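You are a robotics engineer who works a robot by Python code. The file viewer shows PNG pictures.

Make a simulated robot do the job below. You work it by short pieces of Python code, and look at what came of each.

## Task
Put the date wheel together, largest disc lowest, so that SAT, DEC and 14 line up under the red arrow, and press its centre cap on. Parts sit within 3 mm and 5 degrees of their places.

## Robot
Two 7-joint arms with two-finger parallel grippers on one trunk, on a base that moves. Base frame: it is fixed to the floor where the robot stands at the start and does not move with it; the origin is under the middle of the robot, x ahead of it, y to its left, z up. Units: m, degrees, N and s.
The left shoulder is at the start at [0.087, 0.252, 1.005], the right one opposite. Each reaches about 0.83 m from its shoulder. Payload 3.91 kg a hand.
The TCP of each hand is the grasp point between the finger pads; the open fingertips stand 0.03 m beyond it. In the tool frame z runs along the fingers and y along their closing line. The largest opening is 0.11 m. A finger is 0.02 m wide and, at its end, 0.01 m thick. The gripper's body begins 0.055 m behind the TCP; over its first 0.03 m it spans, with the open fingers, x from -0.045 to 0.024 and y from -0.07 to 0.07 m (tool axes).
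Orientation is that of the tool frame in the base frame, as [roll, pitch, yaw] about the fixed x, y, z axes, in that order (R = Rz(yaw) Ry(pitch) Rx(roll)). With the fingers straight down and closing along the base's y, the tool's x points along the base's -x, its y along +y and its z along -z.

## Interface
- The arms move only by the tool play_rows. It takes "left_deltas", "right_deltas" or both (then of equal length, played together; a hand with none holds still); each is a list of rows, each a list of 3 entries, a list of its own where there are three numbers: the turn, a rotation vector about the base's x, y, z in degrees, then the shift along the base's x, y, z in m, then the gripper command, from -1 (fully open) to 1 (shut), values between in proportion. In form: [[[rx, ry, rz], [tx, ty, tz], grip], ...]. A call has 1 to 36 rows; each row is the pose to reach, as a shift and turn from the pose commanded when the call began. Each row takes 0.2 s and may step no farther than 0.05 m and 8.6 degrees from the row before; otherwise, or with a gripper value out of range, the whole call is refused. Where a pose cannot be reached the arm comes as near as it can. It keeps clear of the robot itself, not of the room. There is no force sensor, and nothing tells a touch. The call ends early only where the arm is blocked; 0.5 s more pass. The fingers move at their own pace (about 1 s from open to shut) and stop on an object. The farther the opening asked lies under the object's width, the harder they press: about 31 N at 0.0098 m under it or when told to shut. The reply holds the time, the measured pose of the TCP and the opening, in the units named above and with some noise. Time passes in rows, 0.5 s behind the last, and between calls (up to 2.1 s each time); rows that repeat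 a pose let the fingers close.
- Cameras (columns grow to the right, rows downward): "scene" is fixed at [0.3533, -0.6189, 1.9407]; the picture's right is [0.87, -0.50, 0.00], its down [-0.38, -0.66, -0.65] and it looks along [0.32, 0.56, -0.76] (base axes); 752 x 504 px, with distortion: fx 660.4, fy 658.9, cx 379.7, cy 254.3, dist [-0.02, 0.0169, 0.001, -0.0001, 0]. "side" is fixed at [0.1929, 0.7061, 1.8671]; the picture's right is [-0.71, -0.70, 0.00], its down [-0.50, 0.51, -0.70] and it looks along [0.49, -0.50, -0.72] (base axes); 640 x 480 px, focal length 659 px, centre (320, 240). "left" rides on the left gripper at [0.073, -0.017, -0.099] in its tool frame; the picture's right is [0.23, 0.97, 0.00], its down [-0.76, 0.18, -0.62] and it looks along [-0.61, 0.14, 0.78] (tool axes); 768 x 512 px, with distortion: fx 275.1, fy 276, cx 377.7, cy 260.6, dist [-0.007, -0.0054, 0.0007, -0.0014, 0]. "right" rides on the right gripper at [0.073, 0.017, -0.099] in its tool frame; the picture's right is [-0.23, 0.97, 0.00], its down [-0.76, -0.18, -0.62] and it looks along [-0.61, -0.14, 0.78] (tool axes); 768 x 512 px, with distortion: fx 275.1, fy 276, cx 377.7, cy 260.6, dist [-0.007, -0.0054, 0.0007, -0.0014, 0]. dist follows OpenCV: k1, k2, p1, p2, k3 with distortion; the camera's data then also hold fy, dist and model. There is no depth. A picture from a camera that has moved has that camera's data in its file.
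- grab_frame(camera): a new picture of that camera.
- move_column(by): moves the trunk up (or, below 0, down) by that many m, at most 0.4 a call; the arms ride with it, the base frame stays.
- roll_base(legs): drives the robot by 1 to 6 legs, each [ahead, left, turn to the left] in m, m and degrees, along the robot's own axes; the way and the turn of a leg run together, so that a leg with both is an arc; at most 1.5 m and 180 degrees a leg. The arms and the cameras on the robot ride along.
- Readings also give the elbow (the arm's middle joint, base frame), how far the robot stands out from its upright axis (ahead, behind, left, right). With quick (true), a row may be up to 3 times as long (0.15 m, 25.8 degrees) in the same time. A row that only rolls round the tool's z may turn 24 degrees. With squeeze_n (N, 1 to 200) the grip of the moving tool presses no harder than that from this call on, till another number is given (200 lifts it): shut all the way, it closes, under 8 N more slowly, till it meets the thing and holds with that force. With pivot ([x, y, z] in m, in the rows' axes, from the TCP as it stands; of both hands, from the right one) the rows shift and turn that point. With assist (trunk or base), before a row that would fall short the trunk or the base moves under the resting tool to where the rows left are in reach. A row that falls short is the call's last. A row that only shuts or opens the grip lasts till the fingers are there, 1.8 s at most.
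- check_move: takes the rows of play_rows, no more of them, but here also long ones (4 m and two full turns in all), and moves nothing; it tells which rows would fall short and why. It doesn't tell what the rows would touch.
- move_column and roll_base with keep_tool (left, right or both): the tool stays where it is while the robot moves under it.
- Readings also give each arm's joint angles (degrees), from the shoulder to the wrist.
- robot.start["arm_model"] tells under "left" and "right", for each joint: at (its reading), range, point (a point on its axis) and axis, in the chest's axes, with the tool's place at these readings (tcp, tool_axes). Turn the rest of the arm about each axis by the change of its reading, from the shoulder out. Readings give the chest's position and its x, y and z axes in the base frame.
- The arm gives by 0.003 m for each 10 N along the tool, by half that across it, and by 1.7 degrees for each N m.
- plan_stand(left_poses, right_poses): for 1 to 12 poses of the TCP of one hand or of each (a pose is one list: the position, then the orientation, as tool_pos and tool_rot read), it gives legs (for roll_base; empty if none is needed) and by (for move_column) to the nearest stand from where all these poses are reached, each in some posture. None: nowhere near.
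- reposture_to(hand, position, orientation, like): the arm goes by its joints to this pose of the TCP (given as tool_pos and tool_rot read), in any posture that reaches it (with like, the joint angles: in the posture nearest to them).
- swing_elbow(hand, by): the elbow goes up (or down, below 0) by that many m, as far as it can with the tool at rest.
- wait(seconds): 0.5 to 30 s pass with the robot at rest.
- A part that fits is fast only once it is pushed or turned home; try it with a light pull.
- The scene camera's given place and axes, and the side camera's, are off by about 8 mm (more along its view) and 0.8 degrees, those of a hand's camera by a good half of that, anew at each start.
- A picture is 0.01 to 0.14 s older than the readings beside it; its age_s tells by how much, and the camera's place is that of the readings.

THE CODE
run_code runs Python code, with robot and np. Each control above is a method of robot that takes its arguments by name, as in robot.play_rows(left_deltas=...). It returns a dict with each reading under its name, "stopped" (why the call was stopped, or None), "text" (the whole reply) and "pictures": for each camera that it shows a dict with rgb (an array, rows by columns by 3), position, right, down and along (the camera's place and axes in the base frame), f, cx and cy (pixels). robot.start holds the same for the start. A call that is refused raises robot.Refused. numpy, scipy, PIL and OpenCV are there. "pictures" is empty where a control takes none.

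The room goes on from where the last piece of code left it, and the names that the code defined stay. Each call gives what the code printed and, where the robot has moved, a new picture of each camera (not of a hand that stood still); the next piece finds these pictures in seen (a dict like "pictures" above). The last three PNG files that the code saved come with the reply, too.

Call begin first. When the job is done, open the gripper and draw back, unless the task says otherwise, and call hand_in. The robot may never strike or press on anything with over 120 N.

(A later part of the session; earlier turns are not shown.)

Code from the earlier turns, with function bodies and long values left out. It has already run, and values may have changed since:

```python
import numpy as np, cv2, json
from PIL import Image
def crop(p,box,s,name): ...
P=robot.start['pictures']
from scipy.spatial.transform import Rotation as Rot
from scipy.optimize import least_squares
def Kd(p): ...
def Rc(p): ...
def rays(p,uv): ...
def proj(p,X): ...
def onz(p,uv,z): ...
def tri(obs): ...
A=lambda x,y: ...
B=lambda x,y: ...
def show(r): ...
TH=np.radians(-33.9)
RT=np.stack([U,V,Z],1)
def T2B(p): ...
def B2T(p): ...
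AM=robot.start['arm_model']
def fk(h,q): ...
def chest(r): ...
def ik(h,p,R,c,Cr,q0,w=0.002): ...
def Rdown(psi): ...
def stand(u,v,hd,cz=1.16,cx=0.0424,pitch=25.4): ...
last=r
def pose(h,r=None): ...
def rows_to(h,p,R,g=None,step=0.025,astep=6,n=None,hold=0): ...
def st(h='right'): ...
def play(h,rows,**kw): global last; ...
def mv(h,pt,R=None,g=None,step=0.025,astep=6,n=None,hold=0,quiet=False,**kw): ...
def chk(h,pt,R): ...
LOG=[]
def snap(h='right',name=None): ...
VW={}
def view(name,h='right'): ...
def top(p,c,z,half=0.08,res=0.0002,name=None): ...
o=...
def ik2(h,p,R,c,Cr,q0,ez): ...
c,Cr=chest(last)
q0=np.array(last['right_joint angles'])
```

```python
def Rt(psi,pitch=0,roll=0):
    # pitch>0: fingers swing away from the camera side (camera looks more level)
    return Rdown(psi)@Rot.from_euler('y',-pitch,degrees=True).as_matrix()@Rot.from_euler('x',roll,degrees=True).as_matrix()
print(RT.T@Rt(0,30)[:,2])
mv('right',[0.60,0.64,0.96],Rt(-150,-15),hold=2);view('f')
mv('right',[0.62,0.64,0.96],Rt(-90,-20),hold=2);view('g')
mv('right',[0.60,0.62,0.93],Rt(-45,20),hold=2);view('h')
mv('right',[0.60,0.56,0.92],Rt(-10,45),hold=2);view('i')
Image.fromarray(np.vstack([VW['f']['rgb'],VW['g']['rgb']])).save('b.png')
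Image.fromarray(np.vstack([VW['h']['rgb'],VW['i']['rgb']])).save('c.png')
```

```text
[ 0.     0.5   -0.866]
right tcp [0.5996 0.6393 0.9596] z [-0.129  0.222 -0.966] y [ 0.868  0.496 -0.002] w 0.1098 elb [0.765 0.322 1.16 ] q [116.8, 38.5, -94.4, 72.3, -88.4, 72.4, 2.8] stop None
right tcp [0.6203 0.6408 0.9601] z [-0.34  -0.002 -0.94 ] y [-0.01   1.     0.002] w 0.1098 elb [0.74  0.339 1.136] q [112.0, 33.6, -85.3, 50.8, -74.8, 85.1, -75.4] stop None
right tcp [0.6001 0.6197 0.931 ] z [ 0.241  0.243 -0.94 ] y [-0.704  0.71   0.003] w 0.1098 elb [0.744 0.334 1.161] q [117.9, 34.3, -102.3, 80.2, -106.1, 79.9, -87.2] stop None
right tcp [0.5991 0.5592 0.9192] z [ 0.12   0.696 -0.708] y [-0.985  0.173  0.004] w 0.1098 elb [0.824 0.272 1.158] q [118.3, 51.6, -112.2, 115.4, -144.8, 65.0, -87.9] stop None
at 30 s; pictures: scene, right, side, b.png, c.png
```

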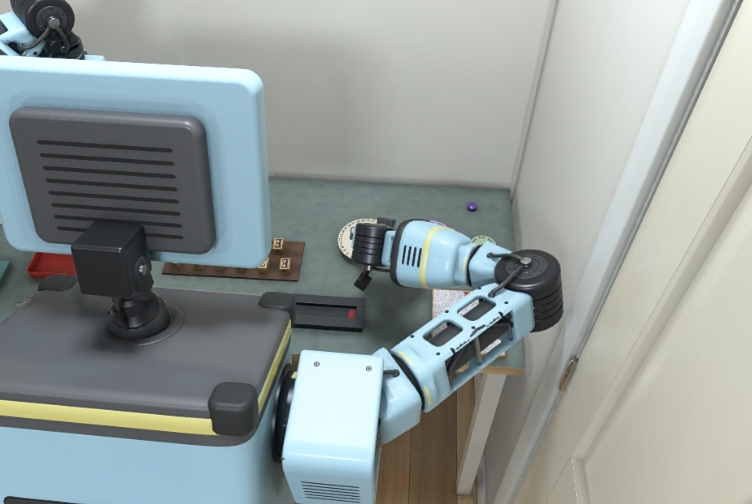

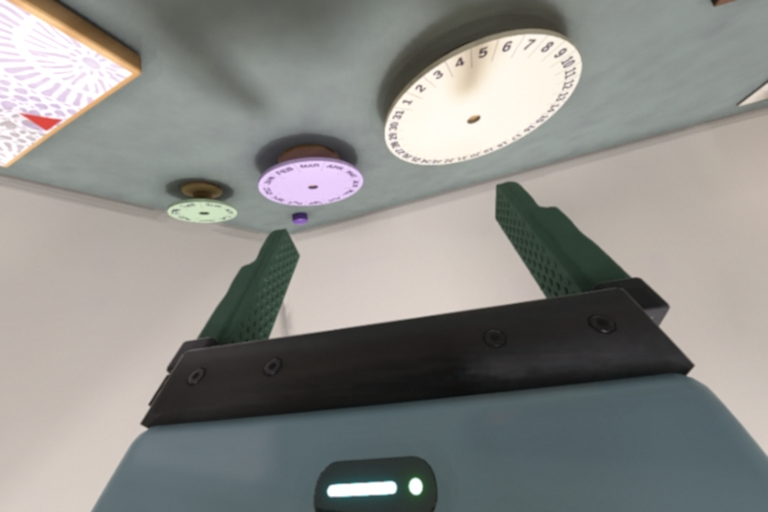

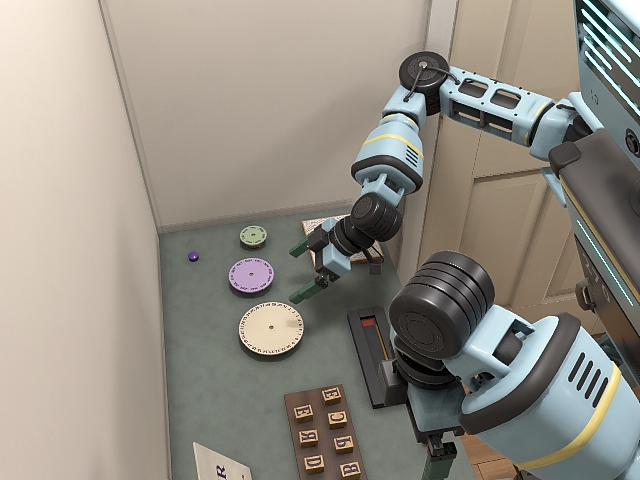

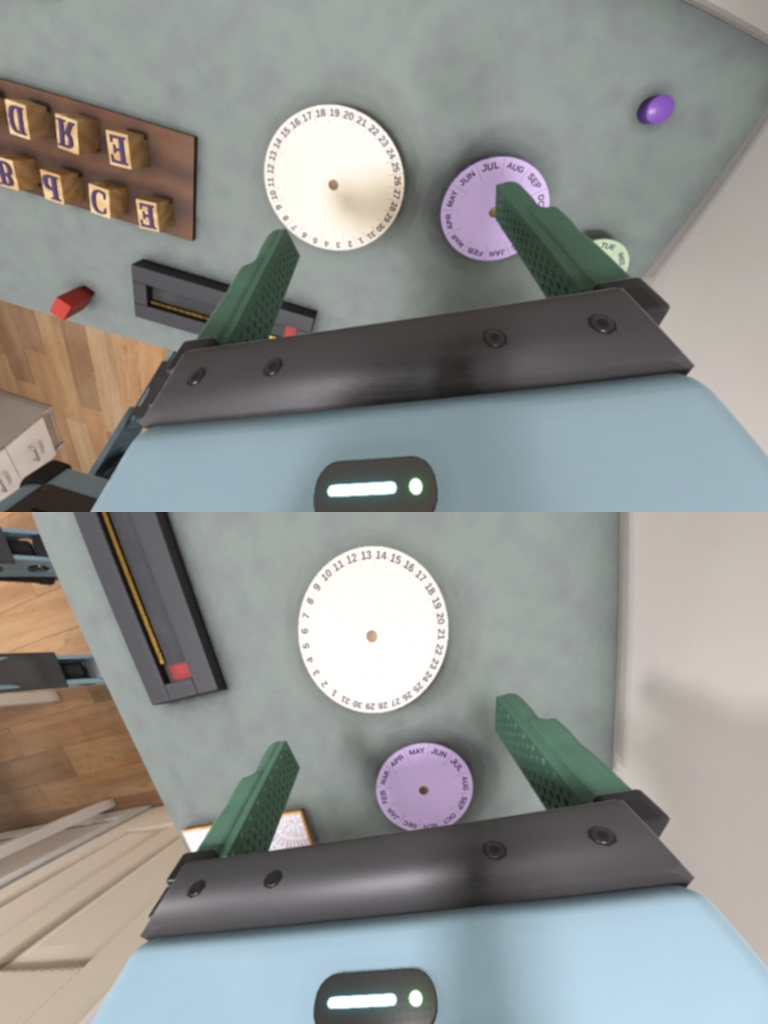

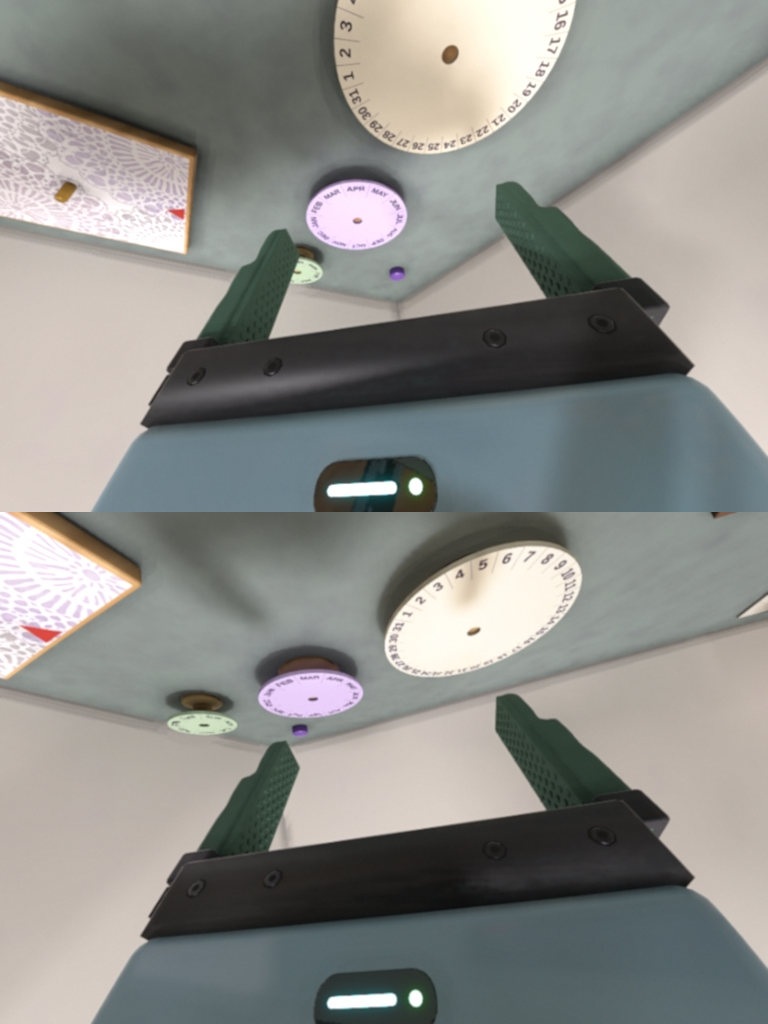

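```python
mv('right',[0.56,0.63,0.96],Rt(-45,0),hold=2);view('j')
from scipy import ndimage as ndi
def blob(p,uv,rad=9):
    # subpixel centre of the brown hole
    im=p['rgb'].astype(float);x,y=map(int,np.round(uv));w=im[max(y-rad,0):y+rad+1,x-rad:x+rad+1,2];y0=max(y-rad,0)
    bg=np.median(np.r_[w[0],w[-1],w[:,0],w[:,-1]]);fg=np.percentile(w,4);m=np.clip((bg-w)/(bg-fg)*2-0.5,0,1)
    l,_=ndi.label(m>0);m=m*(l==l[y-y0,rad]);cy,cx=ndi.center_of_mass(m);return (cx+x-rad,cy+y0)
o['big'].update(f=(333,185),g=(371.5,124),h=(450,54),i=(474,119))
o['mid'].update(g=(424,278),h=(357.5,220.5),i=(313,187));o['mid'].pop('e')
o['small'].update(i=(204,213));o['small'].pop('e')
o['cap']=dict(d=(683,201),f=(656,109),h=(397,273),i=(300,218))
o['pc']=dict(a=(165,68),b=(83,41),h=(189,155),i=(137,72),d=(401,293))
for n in ['big','mid','small']:
    for k in o[n]: o[n][k]=blob(VW[k],o[n][k],12 if n=='big' else 9)
p=VW['a']
MN_t=np.array([0.073,0.017,-0.099]);MN_R=Rot.from_matrix(np.mean([v['tR'].T@Rc(v) for v in VW.values()],0)).as_matrix()
def tool_of(p):
    # mean of the two noisy readings of the tool pose
    R2=Rc(p)@MN_R.T;p2=p['position']-R2@MN_t
    R=Rot.from_matrix([R2,p['tR']]).mean().as_matrix();return (p2+p['tp'])/2,R
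def cam(p,m,dv=np.zeros(6)):
    tp,tR=tool_of(p);tR=Rot.from_rotvec(dv[3:]).as_matrix()@tR;tp=tp+dv[:3]
    R=tR@MN_R@Rot.from_rotvec(m[3:]).as_matrix();q=dict(p);q.update(position=tp+tR@(MN_t+m[:3]),right=R[:,0],down=R[:,1],along=R[:,2]);return q
names=['big','mid','small','cap'];ks=list('abcdefghi')
def res(x):
    m=x[:6];X=x[6:18].reshape(4,3);dv=x[18:].reshape(-1,6);out=[m[:3]/0.005,m[3:]/0.01,(dv[:,:3]/0.0005).ravel(),(dv[:,3:]/0.0012).ravel()]
    C={k:cam(VW[k],m,dv[i]) for i,k in enumerate(ks)}
    for i,n in enumerate(names):
        for k,uv in o[n].items(): out.append((proj(C[k],T2B(X[i]))[0]-uv)/(0.4 if n!='cap' else 1))
    return np.concatenate(out)
x0=np.r_[np.zeros(6),0.5445,0.638,0.825,0.688,0.659,0.825,0.796,0.638,0.825,0.78,0.775,0.81,np.zeros(6*len(ks))]
s=least_squares(res,x0,x_scale=0.001);M=s.x[:6];print(M[:3],np.degrees(M[3:]));print(s.x[6:18].reshape(4,3));print(s.cost,s.fun[6+6*len(ks):].round(1))
print(np.sqrt(np.diag(np.linalg.inv(s.jac.T@s.jac)))[:18])
```

```text
right tcp [0.5602 0.6313 0.9588] z [-0.  0. -1.] y [-0.712  0.702  0.   ] w 0.1098 elb [0.702 0.356 1.166] q [118.1, 26.0, -97.3, 60.1, -84.7, 86.2, -102.8] stop None
[ 0.0022 -0.0046  0.0012] [ 0.1638 -0.4497 -0.0682]
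[[0.5448 0.6347 0.8259]
 [0.6881 0.655  0.826 ]
 [0.8018 0.6358 0.826 ]
 [0.7828 0.7724 0.8056]]
7.8246335565535015 [-0.5 -0.1  0.1  0.3 -0.1  0.3  0.1  0.8  0.2 -0.1 -0.7 -0.8  0.2 -0.2  0.1 -0.4  0.1 -0.   0.  -0.   0.2 -0.1  0.1  0.5  0.1  0.  -0.3 -0.3  0.
  0.1  0.1  0.1  0.  -0.1 -0.1  0.1 -0.4 -0.5  0.3  0.2  0.2  0.3  0.1  0.1]
[0.0011 0.0007 0.0013 0.0047 0.0032 0.0036 0.0003 0.0003 0.0011 0.0007 0.0007 0.0009 0.0016 0.001  0.001  0.0019 0.0018 0.0019]
at 33 s; pictures: scene, right, side
```

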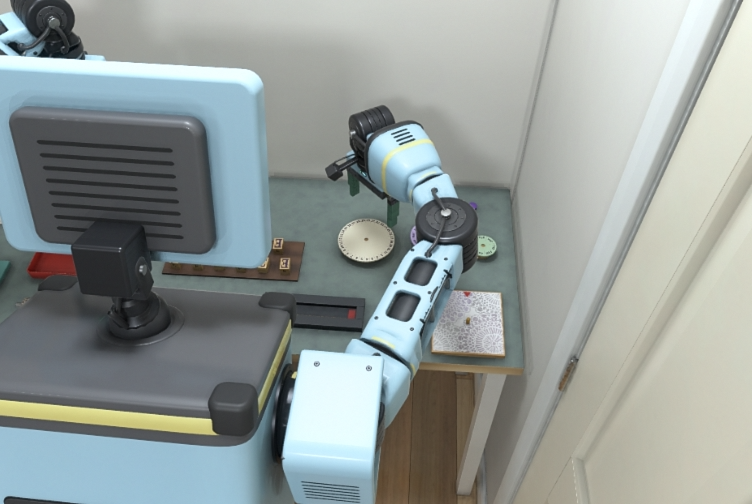

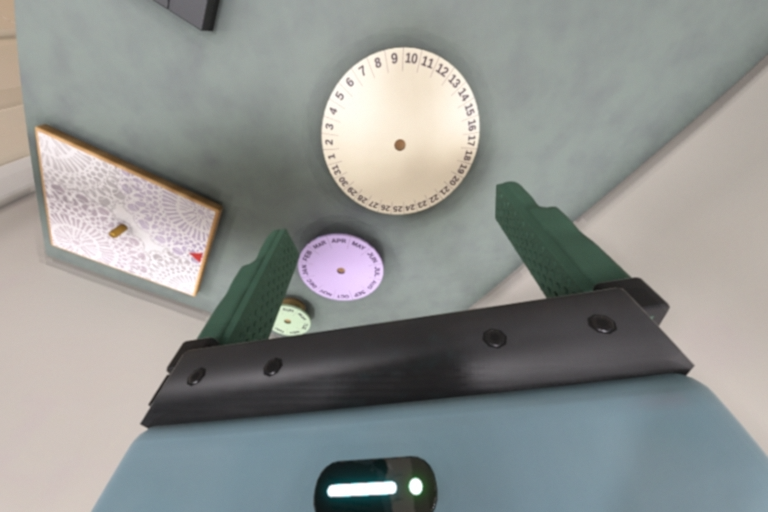

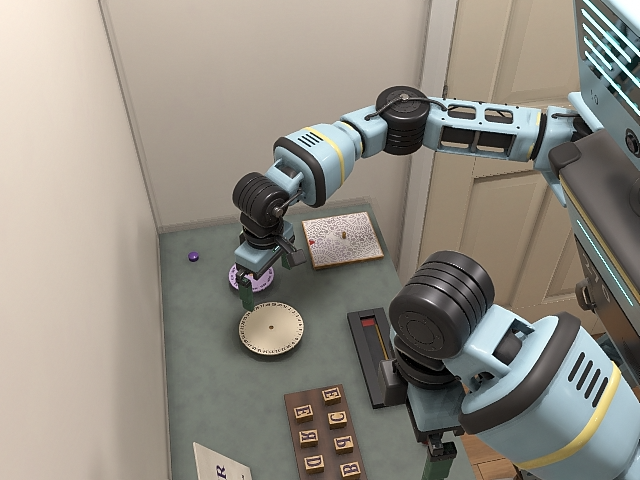

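```python
CV={k:cam(VW[k],M,s.x[18:].reshape(-1,6)[i]) for i,k in enumerate(ks)};CV['j']=cam(VW['j'],M)
XC=s.x[6:18].reshape(4,3)
def samp(p,uv,ch=None):
    im=p['rgb'].astype('f4');im=im.mean(2) if ch is None else im@np.array(ch,'f4')
    return ndi.map_coordinates(im,[uv[...,1],uv[...,0]],order=3,mode='nearest')
def rim(p,c,r,w=0.003,n=90,ch=None,sign=-1,angs=None):
    a=np.linspace(0,2*np.pi,n,endpoint=False) if angs is None else np.radians(angs);n=len(a);t=np.linspace(-w,w,61)
    X=np.stack([c[0]+np.outer(np.cos(a),r+t),c[1]+np.outer(np.sin(a),r+t),np.full((n,61),c[2])],-1)
    uv=proj(p,T2B(X.reshape(-1,3))).reshape(n,61,2);v=samp(p,uv,ch);g=sign*ndi.gaussian_filter1d(v,2,axis=1,order=1)
    i=g[:,3:-3].argmax(1)+3;I=np.arange(n);ok=(uv[I,i,0]>2)&(uv[I,i,0]<765)&(uv[I,i,1]>2)&(g[I,i]>0.3*np.median(g[I,i]))
    return X[I,i][ok],uv[I,i][ok]
def cfit(X,r=None):
    f=lambda x:np.hypot(X[:,0]-x[0],X[:,1]-x[1])-(x[2] if r is None else r)
    c=X[:,:2].mean(0);z=least_squares(f,[*c,np.linalg.norm(X[:,:2]-c,axis=1).mean()],loss='cauchy',f_scale=0.0002,x_scale=0.001)
    return z.x,np.median(abs(z.fun))
for k in 'abcdfgj':
    X,_=rim(CV[k],XC[0],0.0635);print(k,cfit(X))
for k in 'acgj':
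    X,_=rim(CV[k],XC[1],0.0475);print(k,cfit(X))
for k in 'ab':
    X,_=rim(CV[k],XC[2],0.03);print(k,cfit(X))
top(CV['a'],(0.68,0.60),0.826,half=0.21,res=0.0004,name='a.png')
top(CV['j'],(0.76,0.44),0.808,half=0.15,res=0.0003,name='b.png')
crop(VW['i'],(150,10,600,260),2.5,'c.png')
```

```text
a (array([0.5446, 0.6349, 0.0627]), np.float64(6.083064608418398e-05))
b (array([0.5447, 0.6347, 0.0625]), np.float64(3.6775953921007465e-05))
c (array([0.5448, 0.6347, 0.0625]), np.float64(4.4038657137843856e-05))
d (array([0.5447, 0.6348, 0.0623]), np.float64(4.40977939726514e-05))
f (array([0.5435, 0.6358, 0.0626]), np.float64(5.283203763317007e-05))
g (array([0.545 , 0.6347, 0.0624]), np.float64(4.5751857954384745e-05))
j (array([0.5446, 0.6346, 0.0626]), np.float64(4.789964853865042e-05))
a (array([0.6877, 0.6552, 0.047 ]), np.float64(0.00014584639351603035))
c (array([0.6879, 0.6551, 0.0469]), np.float64(0.00018866132699412938))
g (array([0.688 , 0.6551, 0.0468]), np.float64(8.123091917870001e-05))
j (array([0.6877, 0.6552, 0.047 ]), np.float64(0.00015334290632956424))
a (array([0.8015, 0.6358, 0.0295]), np.float64(0.00016626349300883497))
b (array([0.8018, 0.6359, 0.0293]), np.float64(0.00012494829999129368))
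at 33 s; pictures: a.png, b.png, c.png
```

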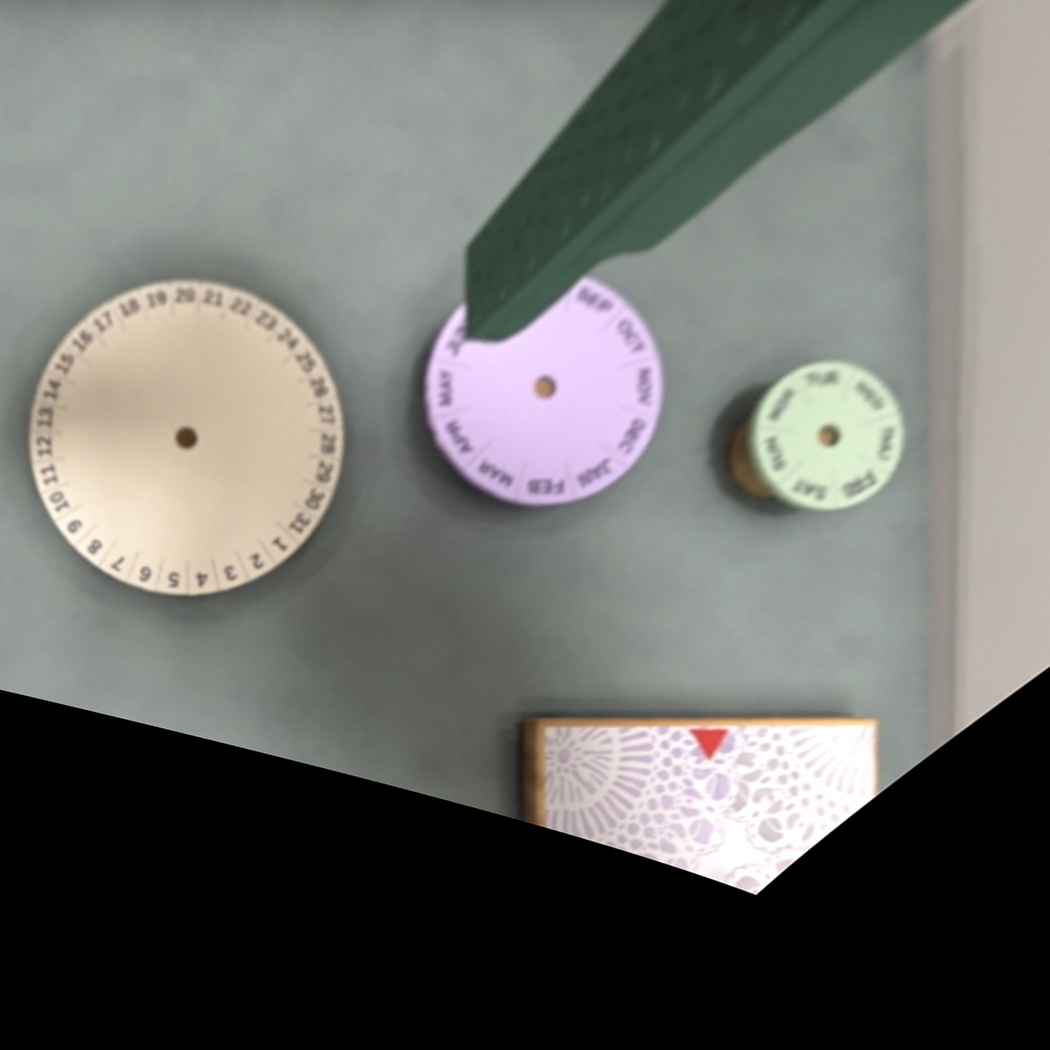

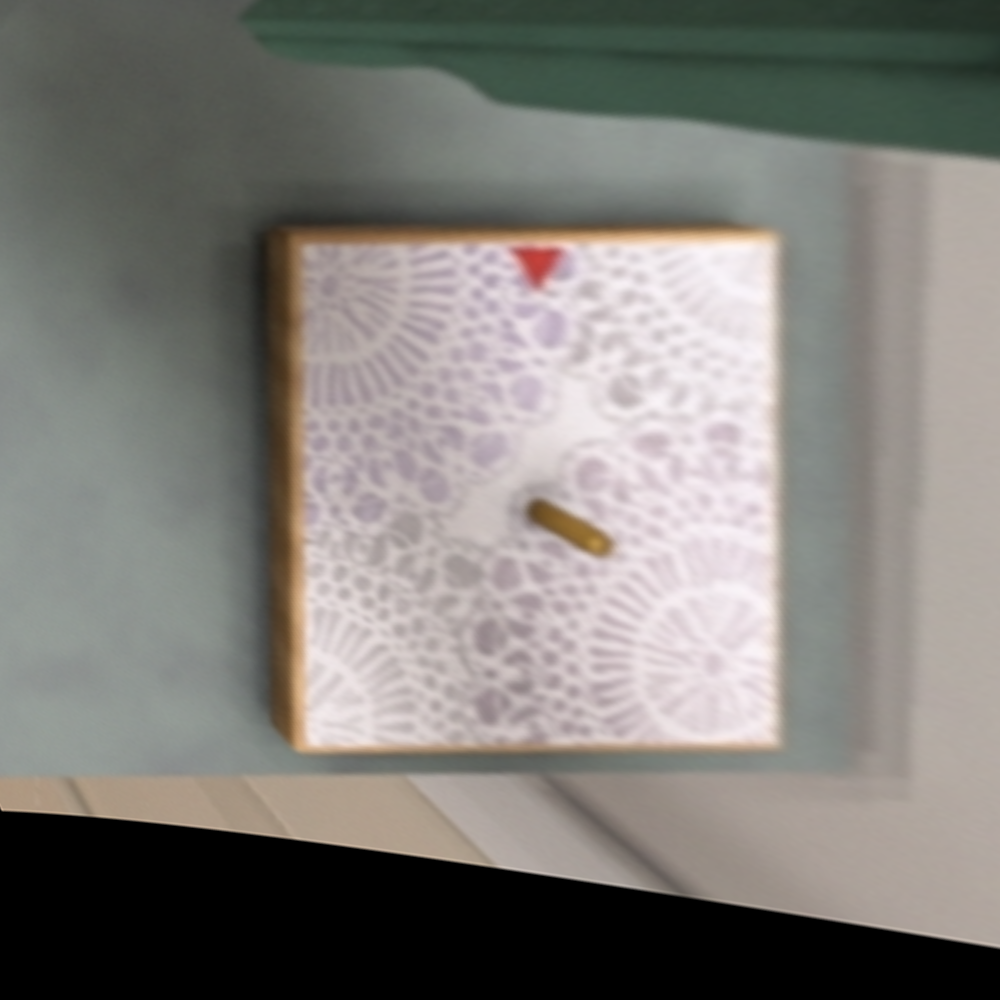

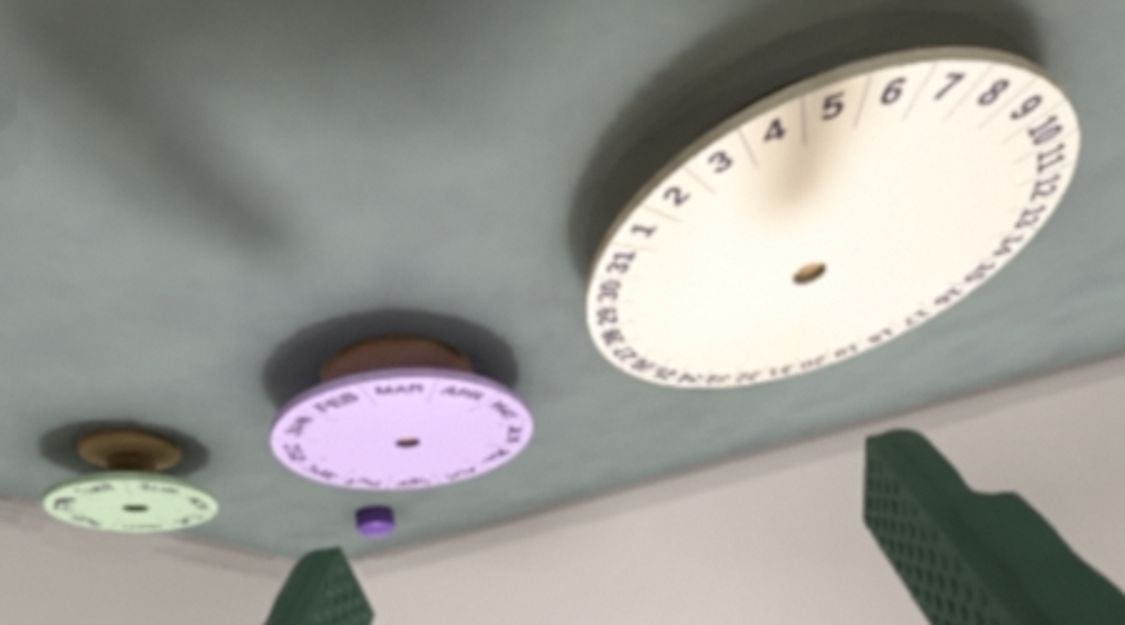

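```python
def tv(d): 
    X,e=tri([(CV[k],uv) for k,uv in d.items()]);return B2T(X),e
crop(VW['h'],(0,70,240,270),5,'a.png');crop(VW['j'],(20,110,260,310),5,'b.png');crop(VW['c'],(30,180,270,380),5,'c.png')
```

```text
at 33 s; pictures: a.png, b.png, c.png
```

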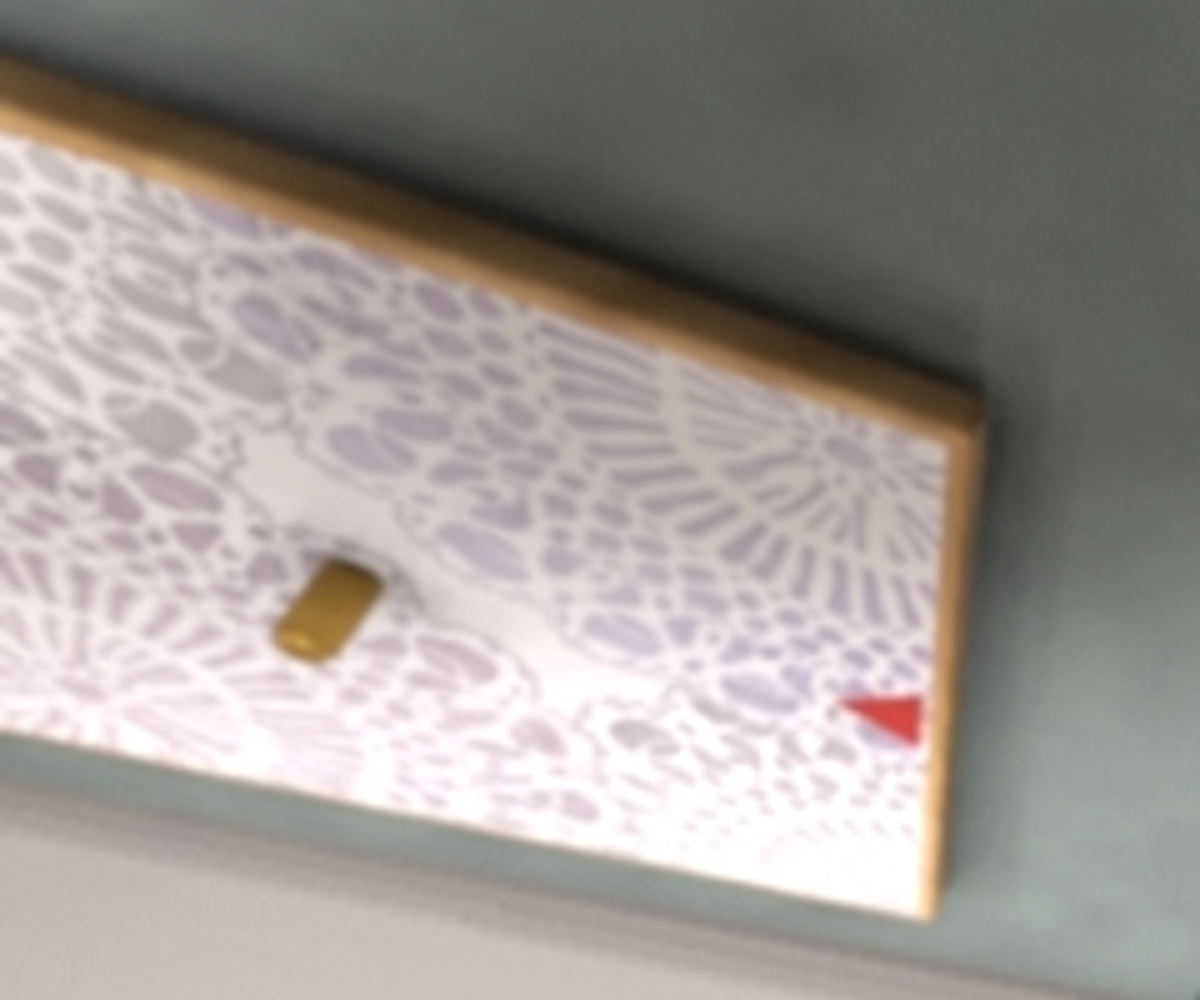

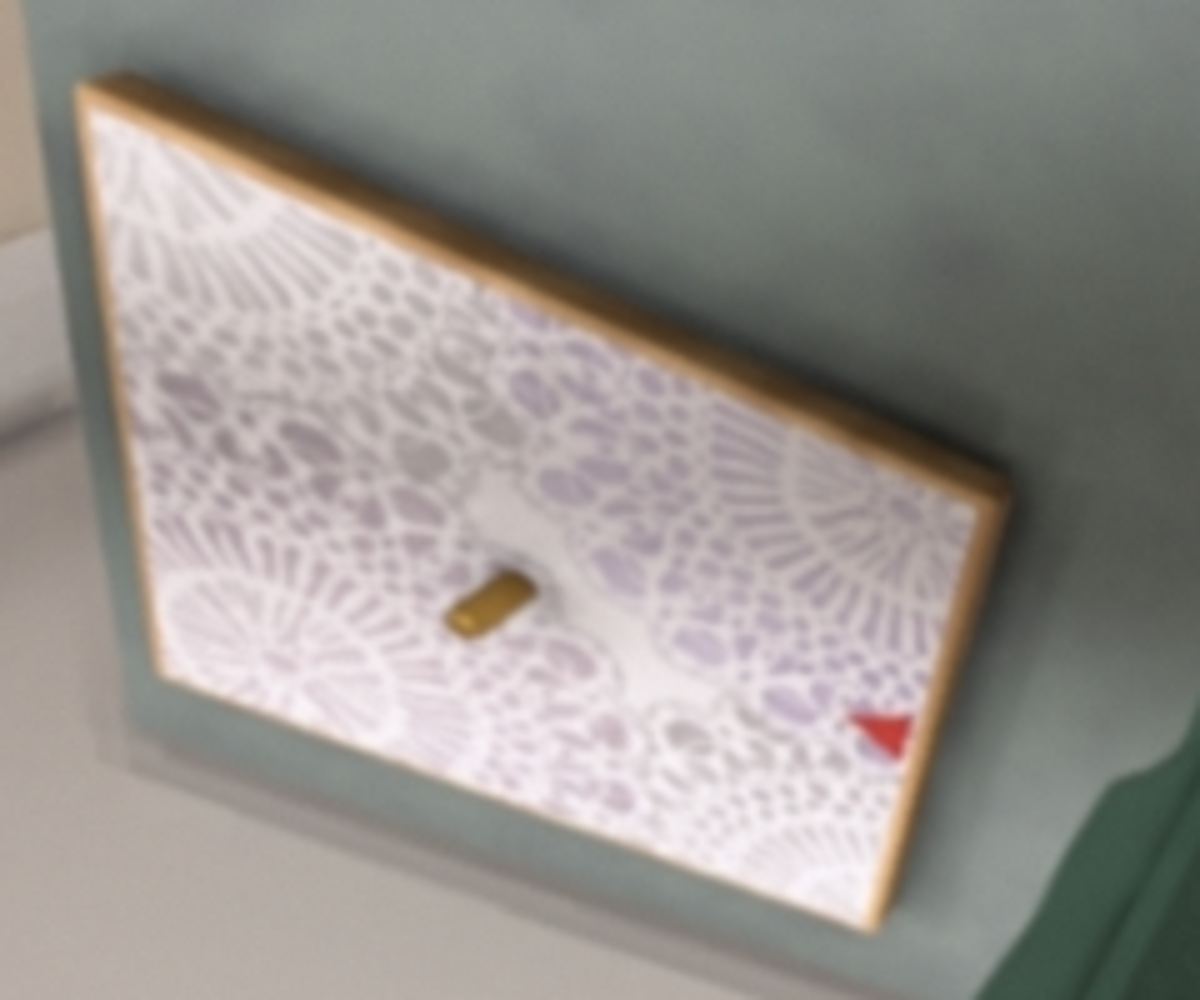

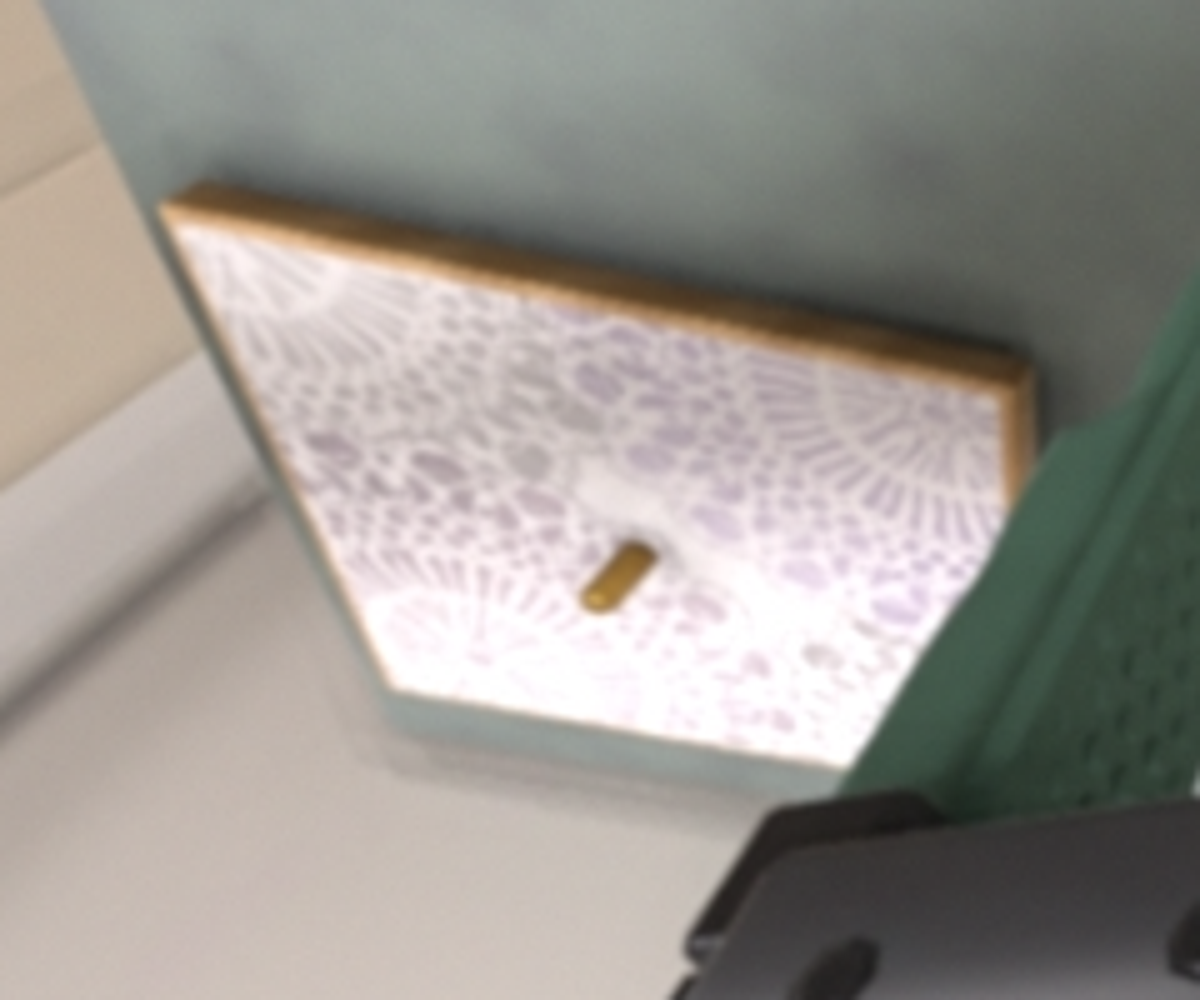

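```python
cz=lambda x0,y0,x,y,s=5:(x0+x/s-.5,y0+y/s-.5)
H=lambda x,y:cz(0,70,x,y);J=lambda x,y:cz(20,110,x,y);Cc=lambda x,y:cz(30,180,x,y)
print('arrow tip',tv(dict(h=H(836,703),j=J(845,716),a=(80,72),e=(590,214))))
print('paper corner',tv(dict(h=H(950,445),j=J(979,511),c=Cc(999,400))))
print('pin base',tv(dict(h=H(352,580),j=J(516,588),c=Cc(637,555))))
print('pin top',tv(dict(h=H(303,640),j=J(465,622),c=Cc(598,597))))
print('top corner',tv(dict(a=(165,68),b=(83,41),h=H(977,430),j=J(1003,500),i=(137,72),d=(401,293))))
print('bottom corner',tv(dict(a=(170,66),b=(92,43),h=H(983,390),j=J(1012,472),i=(141,54))))
for k in 'hj': print(B2T(onz(CV[k],[H(950,445),H(836,703),H(352,580)] if k=='h' else [J(979,511),J(845,716),J(516,588),J(88,106),J(875,930),J(160,675)],0.808)))
def fixcam(p,m):
    R=Rc(p)@Rot.from_rotvec(m[3:]).as_matrix();q=dict(p);q.update(position=p['position']+m[:3],right=R[:,0],down=R[:,1],along=R[:,2]);return q
FX={}
for nm,pp,uv in [('scene',P['scene'],[A(231,296),A(556,280),A(815,326),A(762,133),A(564,546)]),('side',P['side'],[B(445,549),B(366,338),B(373,180),B(134,266),B(618,312)])]:
    Xs=T2B(np.vstack([XC,tv(dict(a=(165,68),b=(83,41),h=H(977,430),j=J(1003,500),i=(137,72),d=(401,293)))[0]]))
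    f=lambda m:np.r_[m[:3]/0.01,m[3:]/0.014,((proj(fixcam(pp,m),Xs)-uv)/0.5).ravel()]
    z=least_squares(f,np.zeros(6),x_scale=0.001);FX[nm]=z.x;print(nm,z.x,z.fun[6:].round(1))
S=fixcam(P['scene'],FX['scene']);D=fixcam(P['side'],FX['side'])
# vertical corner line
def line2(obs):
    A_=[];b_=[]
    for p,uv in obs:
        r_=B2T(rays(p,uv)[0]);c_=B2T(p['position']);n_=np.array([-r_[1],r_[0]]);n_/=np.linalg.norm(n_);A_.append(n_);b_.append(n_@c_[:2])
    x=np.linalg.lstsq(np.array(A_),np.array(b_),rcond=None)[0];return x,np.array(A_)@x-b_
print(line2([(S,(556,2)),(S,(535,90)),(D,(101,2)),(D,(130,120)),(CV['h'],(399,312))]))
print(B2T(onz(S,[(522,368),(511,189),(250,354)],0.8)))
crop(P['scene'],(440,0,752,504),2,'a.png');crop(P['side'],(80,0,520,400),2,'b.png')
```

```text
arrow tip (array([0.7637, 0.5043, 0.8144]), [0.0005, 0.0006, 0.0023, 0.0016])
paper corner (array([0.6968, 0.5183, 0.8128]), [0.0005, 0.0003, 0.0002])
pin base (array([0.7656, 0.4399, 0.814 ]), [0.0005, 0.0005, 0.0005])
pin top (array([0.7673, 0.4385, 0.8259]), [0.0003, 0.0005, 0.0005])
top corner (array([0.6953, 0.5199, 0.8094]), [0.0009, 0.0012, 0.0012, 0.001, 0.002, 0.0012])
bottom corner (array([0.6942, 0.5195, 0.8016]), [0.0008, 0.0015, 0.0005, 0.001, 0.0002])
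[[0.7008 0.5176 0.808 ]
 [0.7724 0.503  0.808 ]
 [0.7732 0.4367 0.808 ]]
[[0.701  0.5169 0.808 ]
 [0.7715 0.5023 0.808 ]
 [0.7729 0.4362 0.808 ]
 [0.702  0.3661 0.808 ]
 [0.8414 0.5204 0.808 ]
 [0.8434 0.366  0.808 ]]
scene [ 0.0021 -0.0024 -0.0084 -0.0148 -0.0016 -0.0053] [ 0.3  0.1  0.3 -0.1 -0.2  0.3 -0.5 -0.2  0.1 -0. ]
side [ 0.0026  0.0007 -0.0012 -0.0024 -0.0019 -0.0046] [-0.1  0.1  0.  -0.1  0.8  0.4 -0.4  0.1 -0.4 -0.5]
(array([0.887 , 0.8477]), array([ 0.0019, -0.001 ,  0.0008,  0.0004, -0.0018]))
[[0.8742 0.3471 0.8   ]
 [0.8798 0.8422 0.8   ]
 [0.3398 0.3396 0.8   ]]
at 33 s; pictures: a.png, b.png
```

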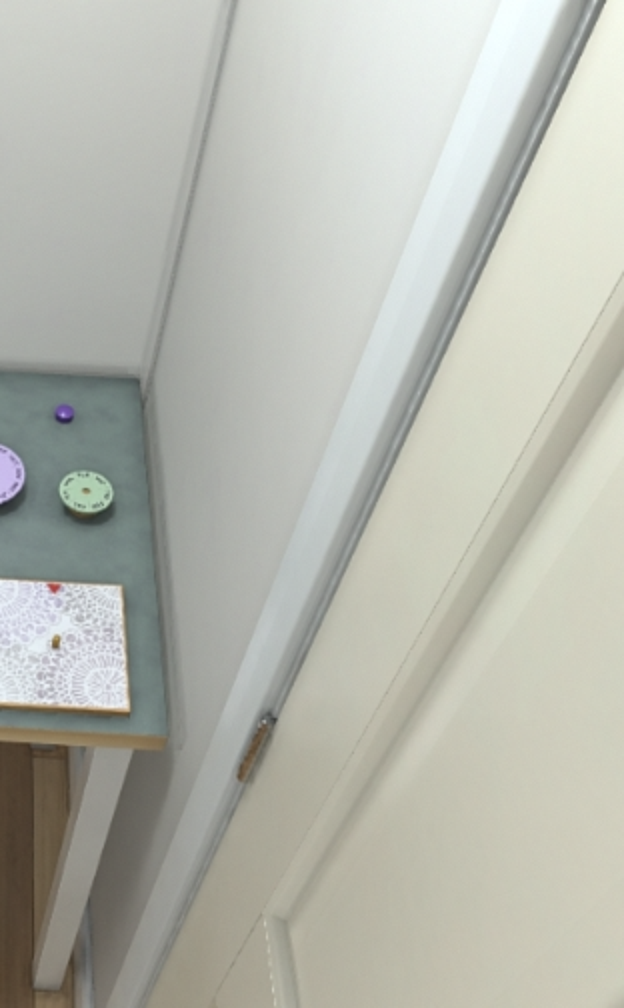

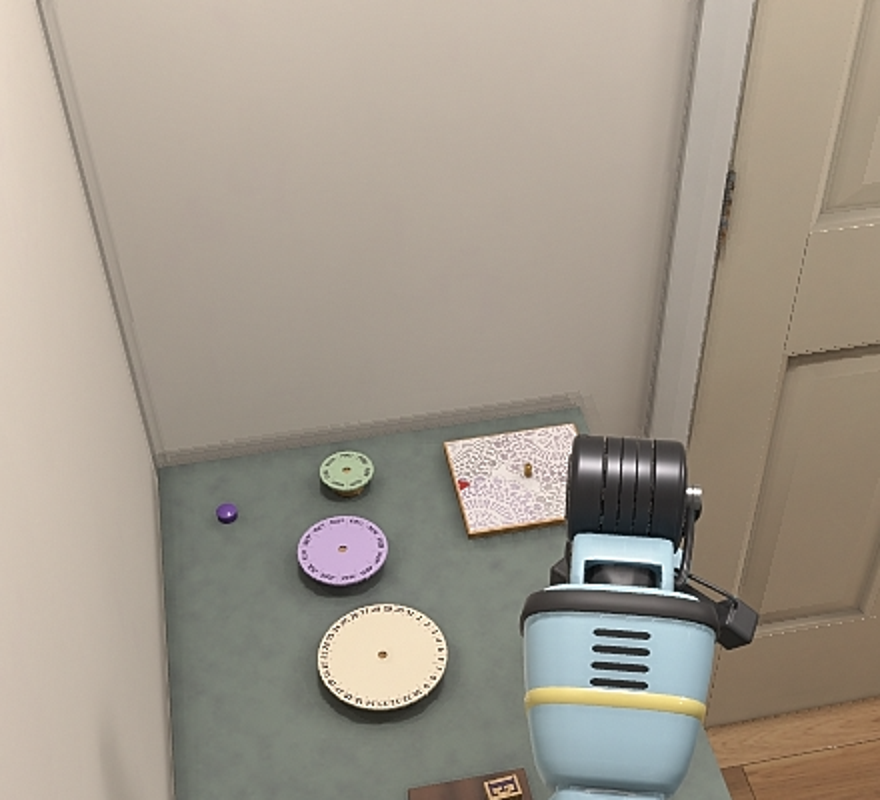

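```python
q0=np.array(last['right_joint angles'])
for stn in [(0.22,0.04,15),(0.20,0.06,20),(0.22,0.08,10),(0.25,0.06,30)]:
    c,Cr=stand(*stn);print(stn,B2T(c+Cr@np.array([0.02,-0.252,0])))
    for n,p,ps in [('big',(0.555,0.673,0.85),-15),('pinB',(0.808,0.44,0.84),-85),('pinBup',(0.808,0.44,0.92),-85),('mid',(0.688,0.655,0.85),-120),('small',(0.80,0.636,0.85),-20),('pin',(0.768,0.438,0.85),-190),('cap',(0.783,0.772,0.835),-90)]:
        q0[6]=-140-ps
        q,e,pts=ik2('right',T2B(p),Rdown(ps),c,Cr,q0,1.15);print('  ',n,q.round(),round(e,1),pts[3])
```

```text
(0.22, 0.04, 15) [0.4478 0.1636 1.1514]
   big [ 119.   62. -116.   79.  -84.   68. -135.] 0.0 [0.6734 0.4101 1.15  ]
   pinB [ 110.  111. -108.   97.  -91.   67.  -94.] 0.0 [0.7818 0.1569 1.15  ]
   pinBup [114. 115. -97. 100. -91.  83. -95.] 0.0 [0.7807 0.1352 1.15  ]
   mid [ 121.   72. -120.   70.  -79.   68.  -49.] 0.0 [0.7124 0.3676 1.15  ]
   small [ 124.   73. -130.   53.  -68.   67. -171.] 0.0 [0.7185 0.3594 1.15  ]
   pin [ 111.  112. -107.  105.  -94.   69.   19.] 0.0 [0.7816 0.1499 1.15  ]
   cap [ 100.   48.  -86.   11.  -85.   70. -113.] 46.7 [0.6061 0.4509 1.088 ]
(0.2, 0.06, 20) [0.4161 0.203  1.1514]
   big [ 122.   76. -118.   88.  -87.   69. -134.] 0.0 [0.677  0.4118 1.15  ]
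   pinB [ 112.  122. -110.   96.  -91.   67. -101.] 0.0 [0.7478 0.1621 1.15  ]
   pinBup [ 115.  126.  -97.   99.  -91.   83. -101.] 0.0 [0.7444 0.1407 1.15  ]
   mid [ 136.   85. -133.   77.  -83.   68.  -50.] 0.0 [0.7071 0.3672 1.15  ]
   small [  60.   87.  -53.   58.  -82.   73. -171.] 0.3 [0.714  0.3525 1.127 ]
   pin [ 113.  124. -109.  105.  -94.   69.   12.] 0.0 [0.7461 0.1504 1.15  ]
   cap [  98.   57.  -91.   11.  -77.   71. -117.] 33.8 [0.594  0.4786 1.0876]
(0.22, 0.08, 10) [0.4577 0.1833 1.1514]
   big [ 119.   60. -114.   85.  -86.   69. -130.] 0.0 [0.6934 0.4201 1.15  ]
   pinB [ 110.  109. -108.  102.  -93.   67.  -92.] 0.0 [0.7907 0.1562 1.15  ]
   pinBup [114. 114. -97. 105. -92.  83. -93.] 0.0 [0.7883 0.1346 1.15  ]
   mid [ 121.   71. -118.   78.  -83.   68.  -45.] 0.0 [0.7345 0.3704 1.15  ]
   small [ 123.   74. -124.   62.  -75.   68. -165.] 0.0 [0.7456 0.3529 1.15  ]
   pin [ 111.  111. -107.  110.  -96.   70.   20.] 0.0 [0.7902 0.1504 1.15  ]
   cap [ 101.   43.  -87.   11.  -86.   73. -113.] 30.6 [0.6164 0.4703 1.0875]
(0.25, 0.06, 30) [0.438  0.2384 1.1514]
   big [  14.   92.  -10.   98.  -92.   69. -126.] 0.0 [0.7113 0.4307 1.1499]
   pinB [ 113.  138. -111.  105.  -94.   67.  -98.] 0.0 [0.7627 0.1593 1.15  ]
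   pinBup [115. 143. -97. 108. -92.  83. -99.] 0.0 [0.7568 0.1383 1.15  ]
   mid [ 107.  101. -103.   89.  -88.   69.  -43.] 0.0 [0.7442 0.3721 1.15  ]
   small [ 108.  105. -107.   73.  -81.   68. -164.] 0.0 [0.7524 0.3517 1.15  ]
   pin [ 113.  140. -110.  114.  -97.   70.   14.] 0.0 [0.7602 0.1497 1.15  ]
   cap [  96.   66. -110.   11.  -53.   74. -118.] 3.8 [0.6173 0.5129 1.0872]
at 33 s; pictures: none, as the robot has not moved
```

```python
def goto(u,v,hd,keep=None):
    global last
    x,y,h=last['robot x, y, heading'];d=T2B([u,v,0])[:2]-[x,y];dh=(np.degrees(TH)+90+hd)-h
    a=np.radians(h+dh/2);leg=[float(d@[np.cos(a),np.sin(a)]),float(d@[-np.sin(a),np.cos(a)]),float(dh)];print(leg)
    last=robot.roll_base(legs=[leg],**({'keep_tool':keep} if keep else {}))
    x,y,h=last['robot x, y, heading'];print(B2T([x,y,0]),h-np.degrees(TH)-90,last['stopped']);st('right');st('left')
goto(0.20,0.06,15,'right')
view('k');p=cam(VW['k'],M)
print(cfit(rim(p,XC[0],0.0625,w=0.005)[0]))
```

```text
[0.07848165747198621, 0.11106850584330659, 16.199999999999996]
[0.1978 0.057  0.    ] 14.699999999999989 None
right tcp [0.5611 0.6295 0.9594] z [ 0.    -0.002 -1.   ] y [-0.707  0.707 -0.002] w 0.1098 elb [0.711 0.36  1.161] q [124.6, 77.2, -101.0, 96.9, -88.0, 87.7, -100.8] stop None
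left tcp [-0.1688  0.5024  1.2401] z [ 0.001  0.002 -1.   ] y [-0.968 -0.252 -0.002] w 0.11 elb [-0.284  0.251  1.288] q [143.9, 35.5, -85.4, 76.2, -71.1, 115.3, -134.1] stop None
(array([0.5444, 0.6346, 0.0626]), np.float64(4.6518508975211537e-05))
at 36 s; pictures: scene, left, side
```

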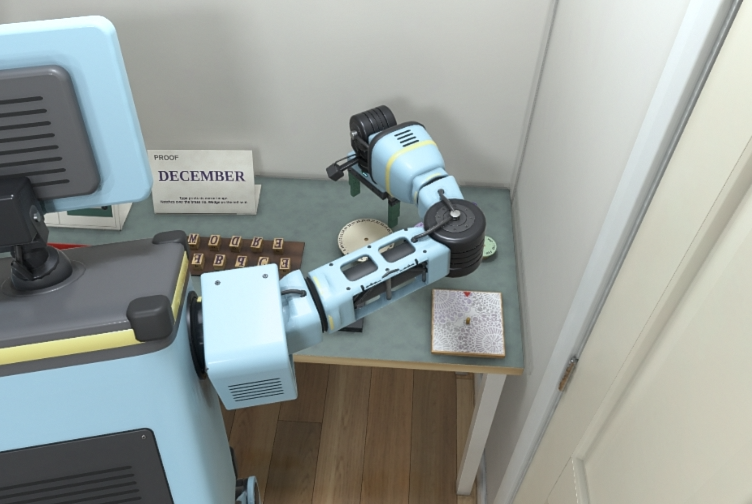

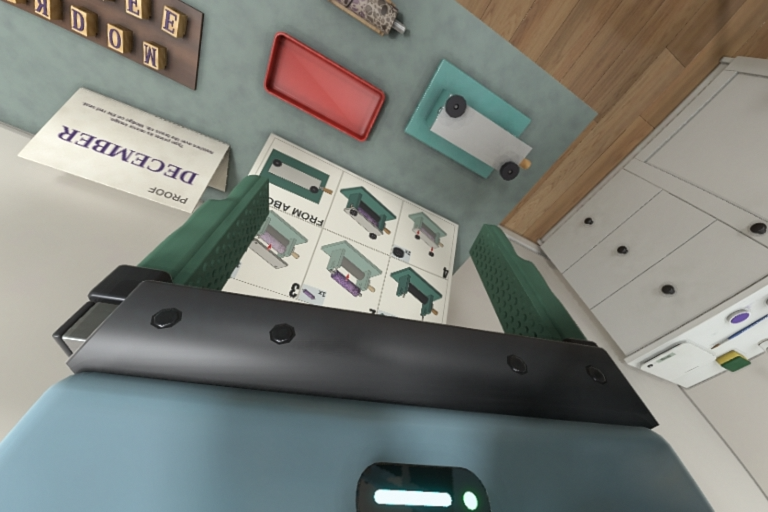

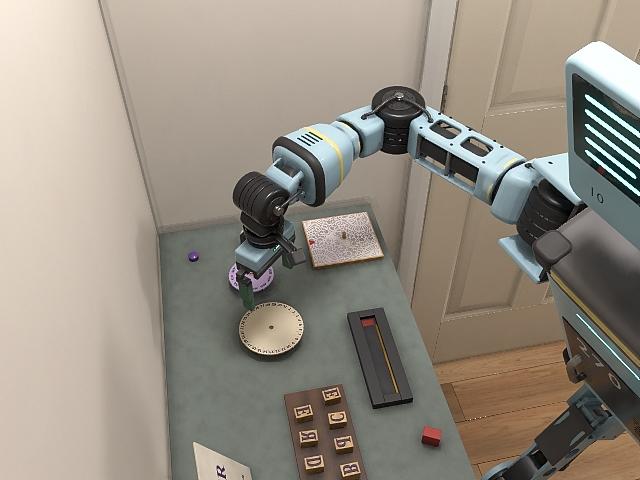

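```python
mv('right',[0.70,0.48,0.93],Rt(-85),hold=2);view('l')
if B2T(last['right_elbow'])[0]<0.80:
    mv('right',[0.76,0.44,0.89],Rt(-85),hold=2);view('m')
if B2T(last['right_elbow'])[0]<0.80:
    mv('right',[0.76,0.44,0.88],Rt(-20),hold=2);view('n')
Image.fromarray(np.vstack([VW['l']['rgb'],VW['m']['rgb']])).save('b.png')
```

```text
right tcp [0.6995 0.4802 0.9306] z [-0.004  0.003 -1.   ] y [-0.091  0.996  0.003] w 0.1098 elb [0.763 0.175 1.132] q [123.3, 110.6, -100.2, 112.5, -93.5, 88.0, -78.2] stop None
right tcp [0.7612 0.44   0.8899] z [ 0.004 -0.001 -1.   ] y [-0.085  0.996 -0.002] w 0.1098 elb [0.758 0.138 1.128] q [121.2, 117.7, -104.7, 107.5, -95.6, 81.5, -89.5] stop None
right tcp [0.7603 0.4409 0.8788] z [ 0.002 -0.001 -1.   ] y [-0.94   0.34  -0.002] w 0.1098 elb [0.761 0.138 1.13 ] q [121.0, 116.9, -107.7, 106.9, -96.3, 78.8, -154.4] stop None
at 43 s; pictures: scene, right, side, b.png
```

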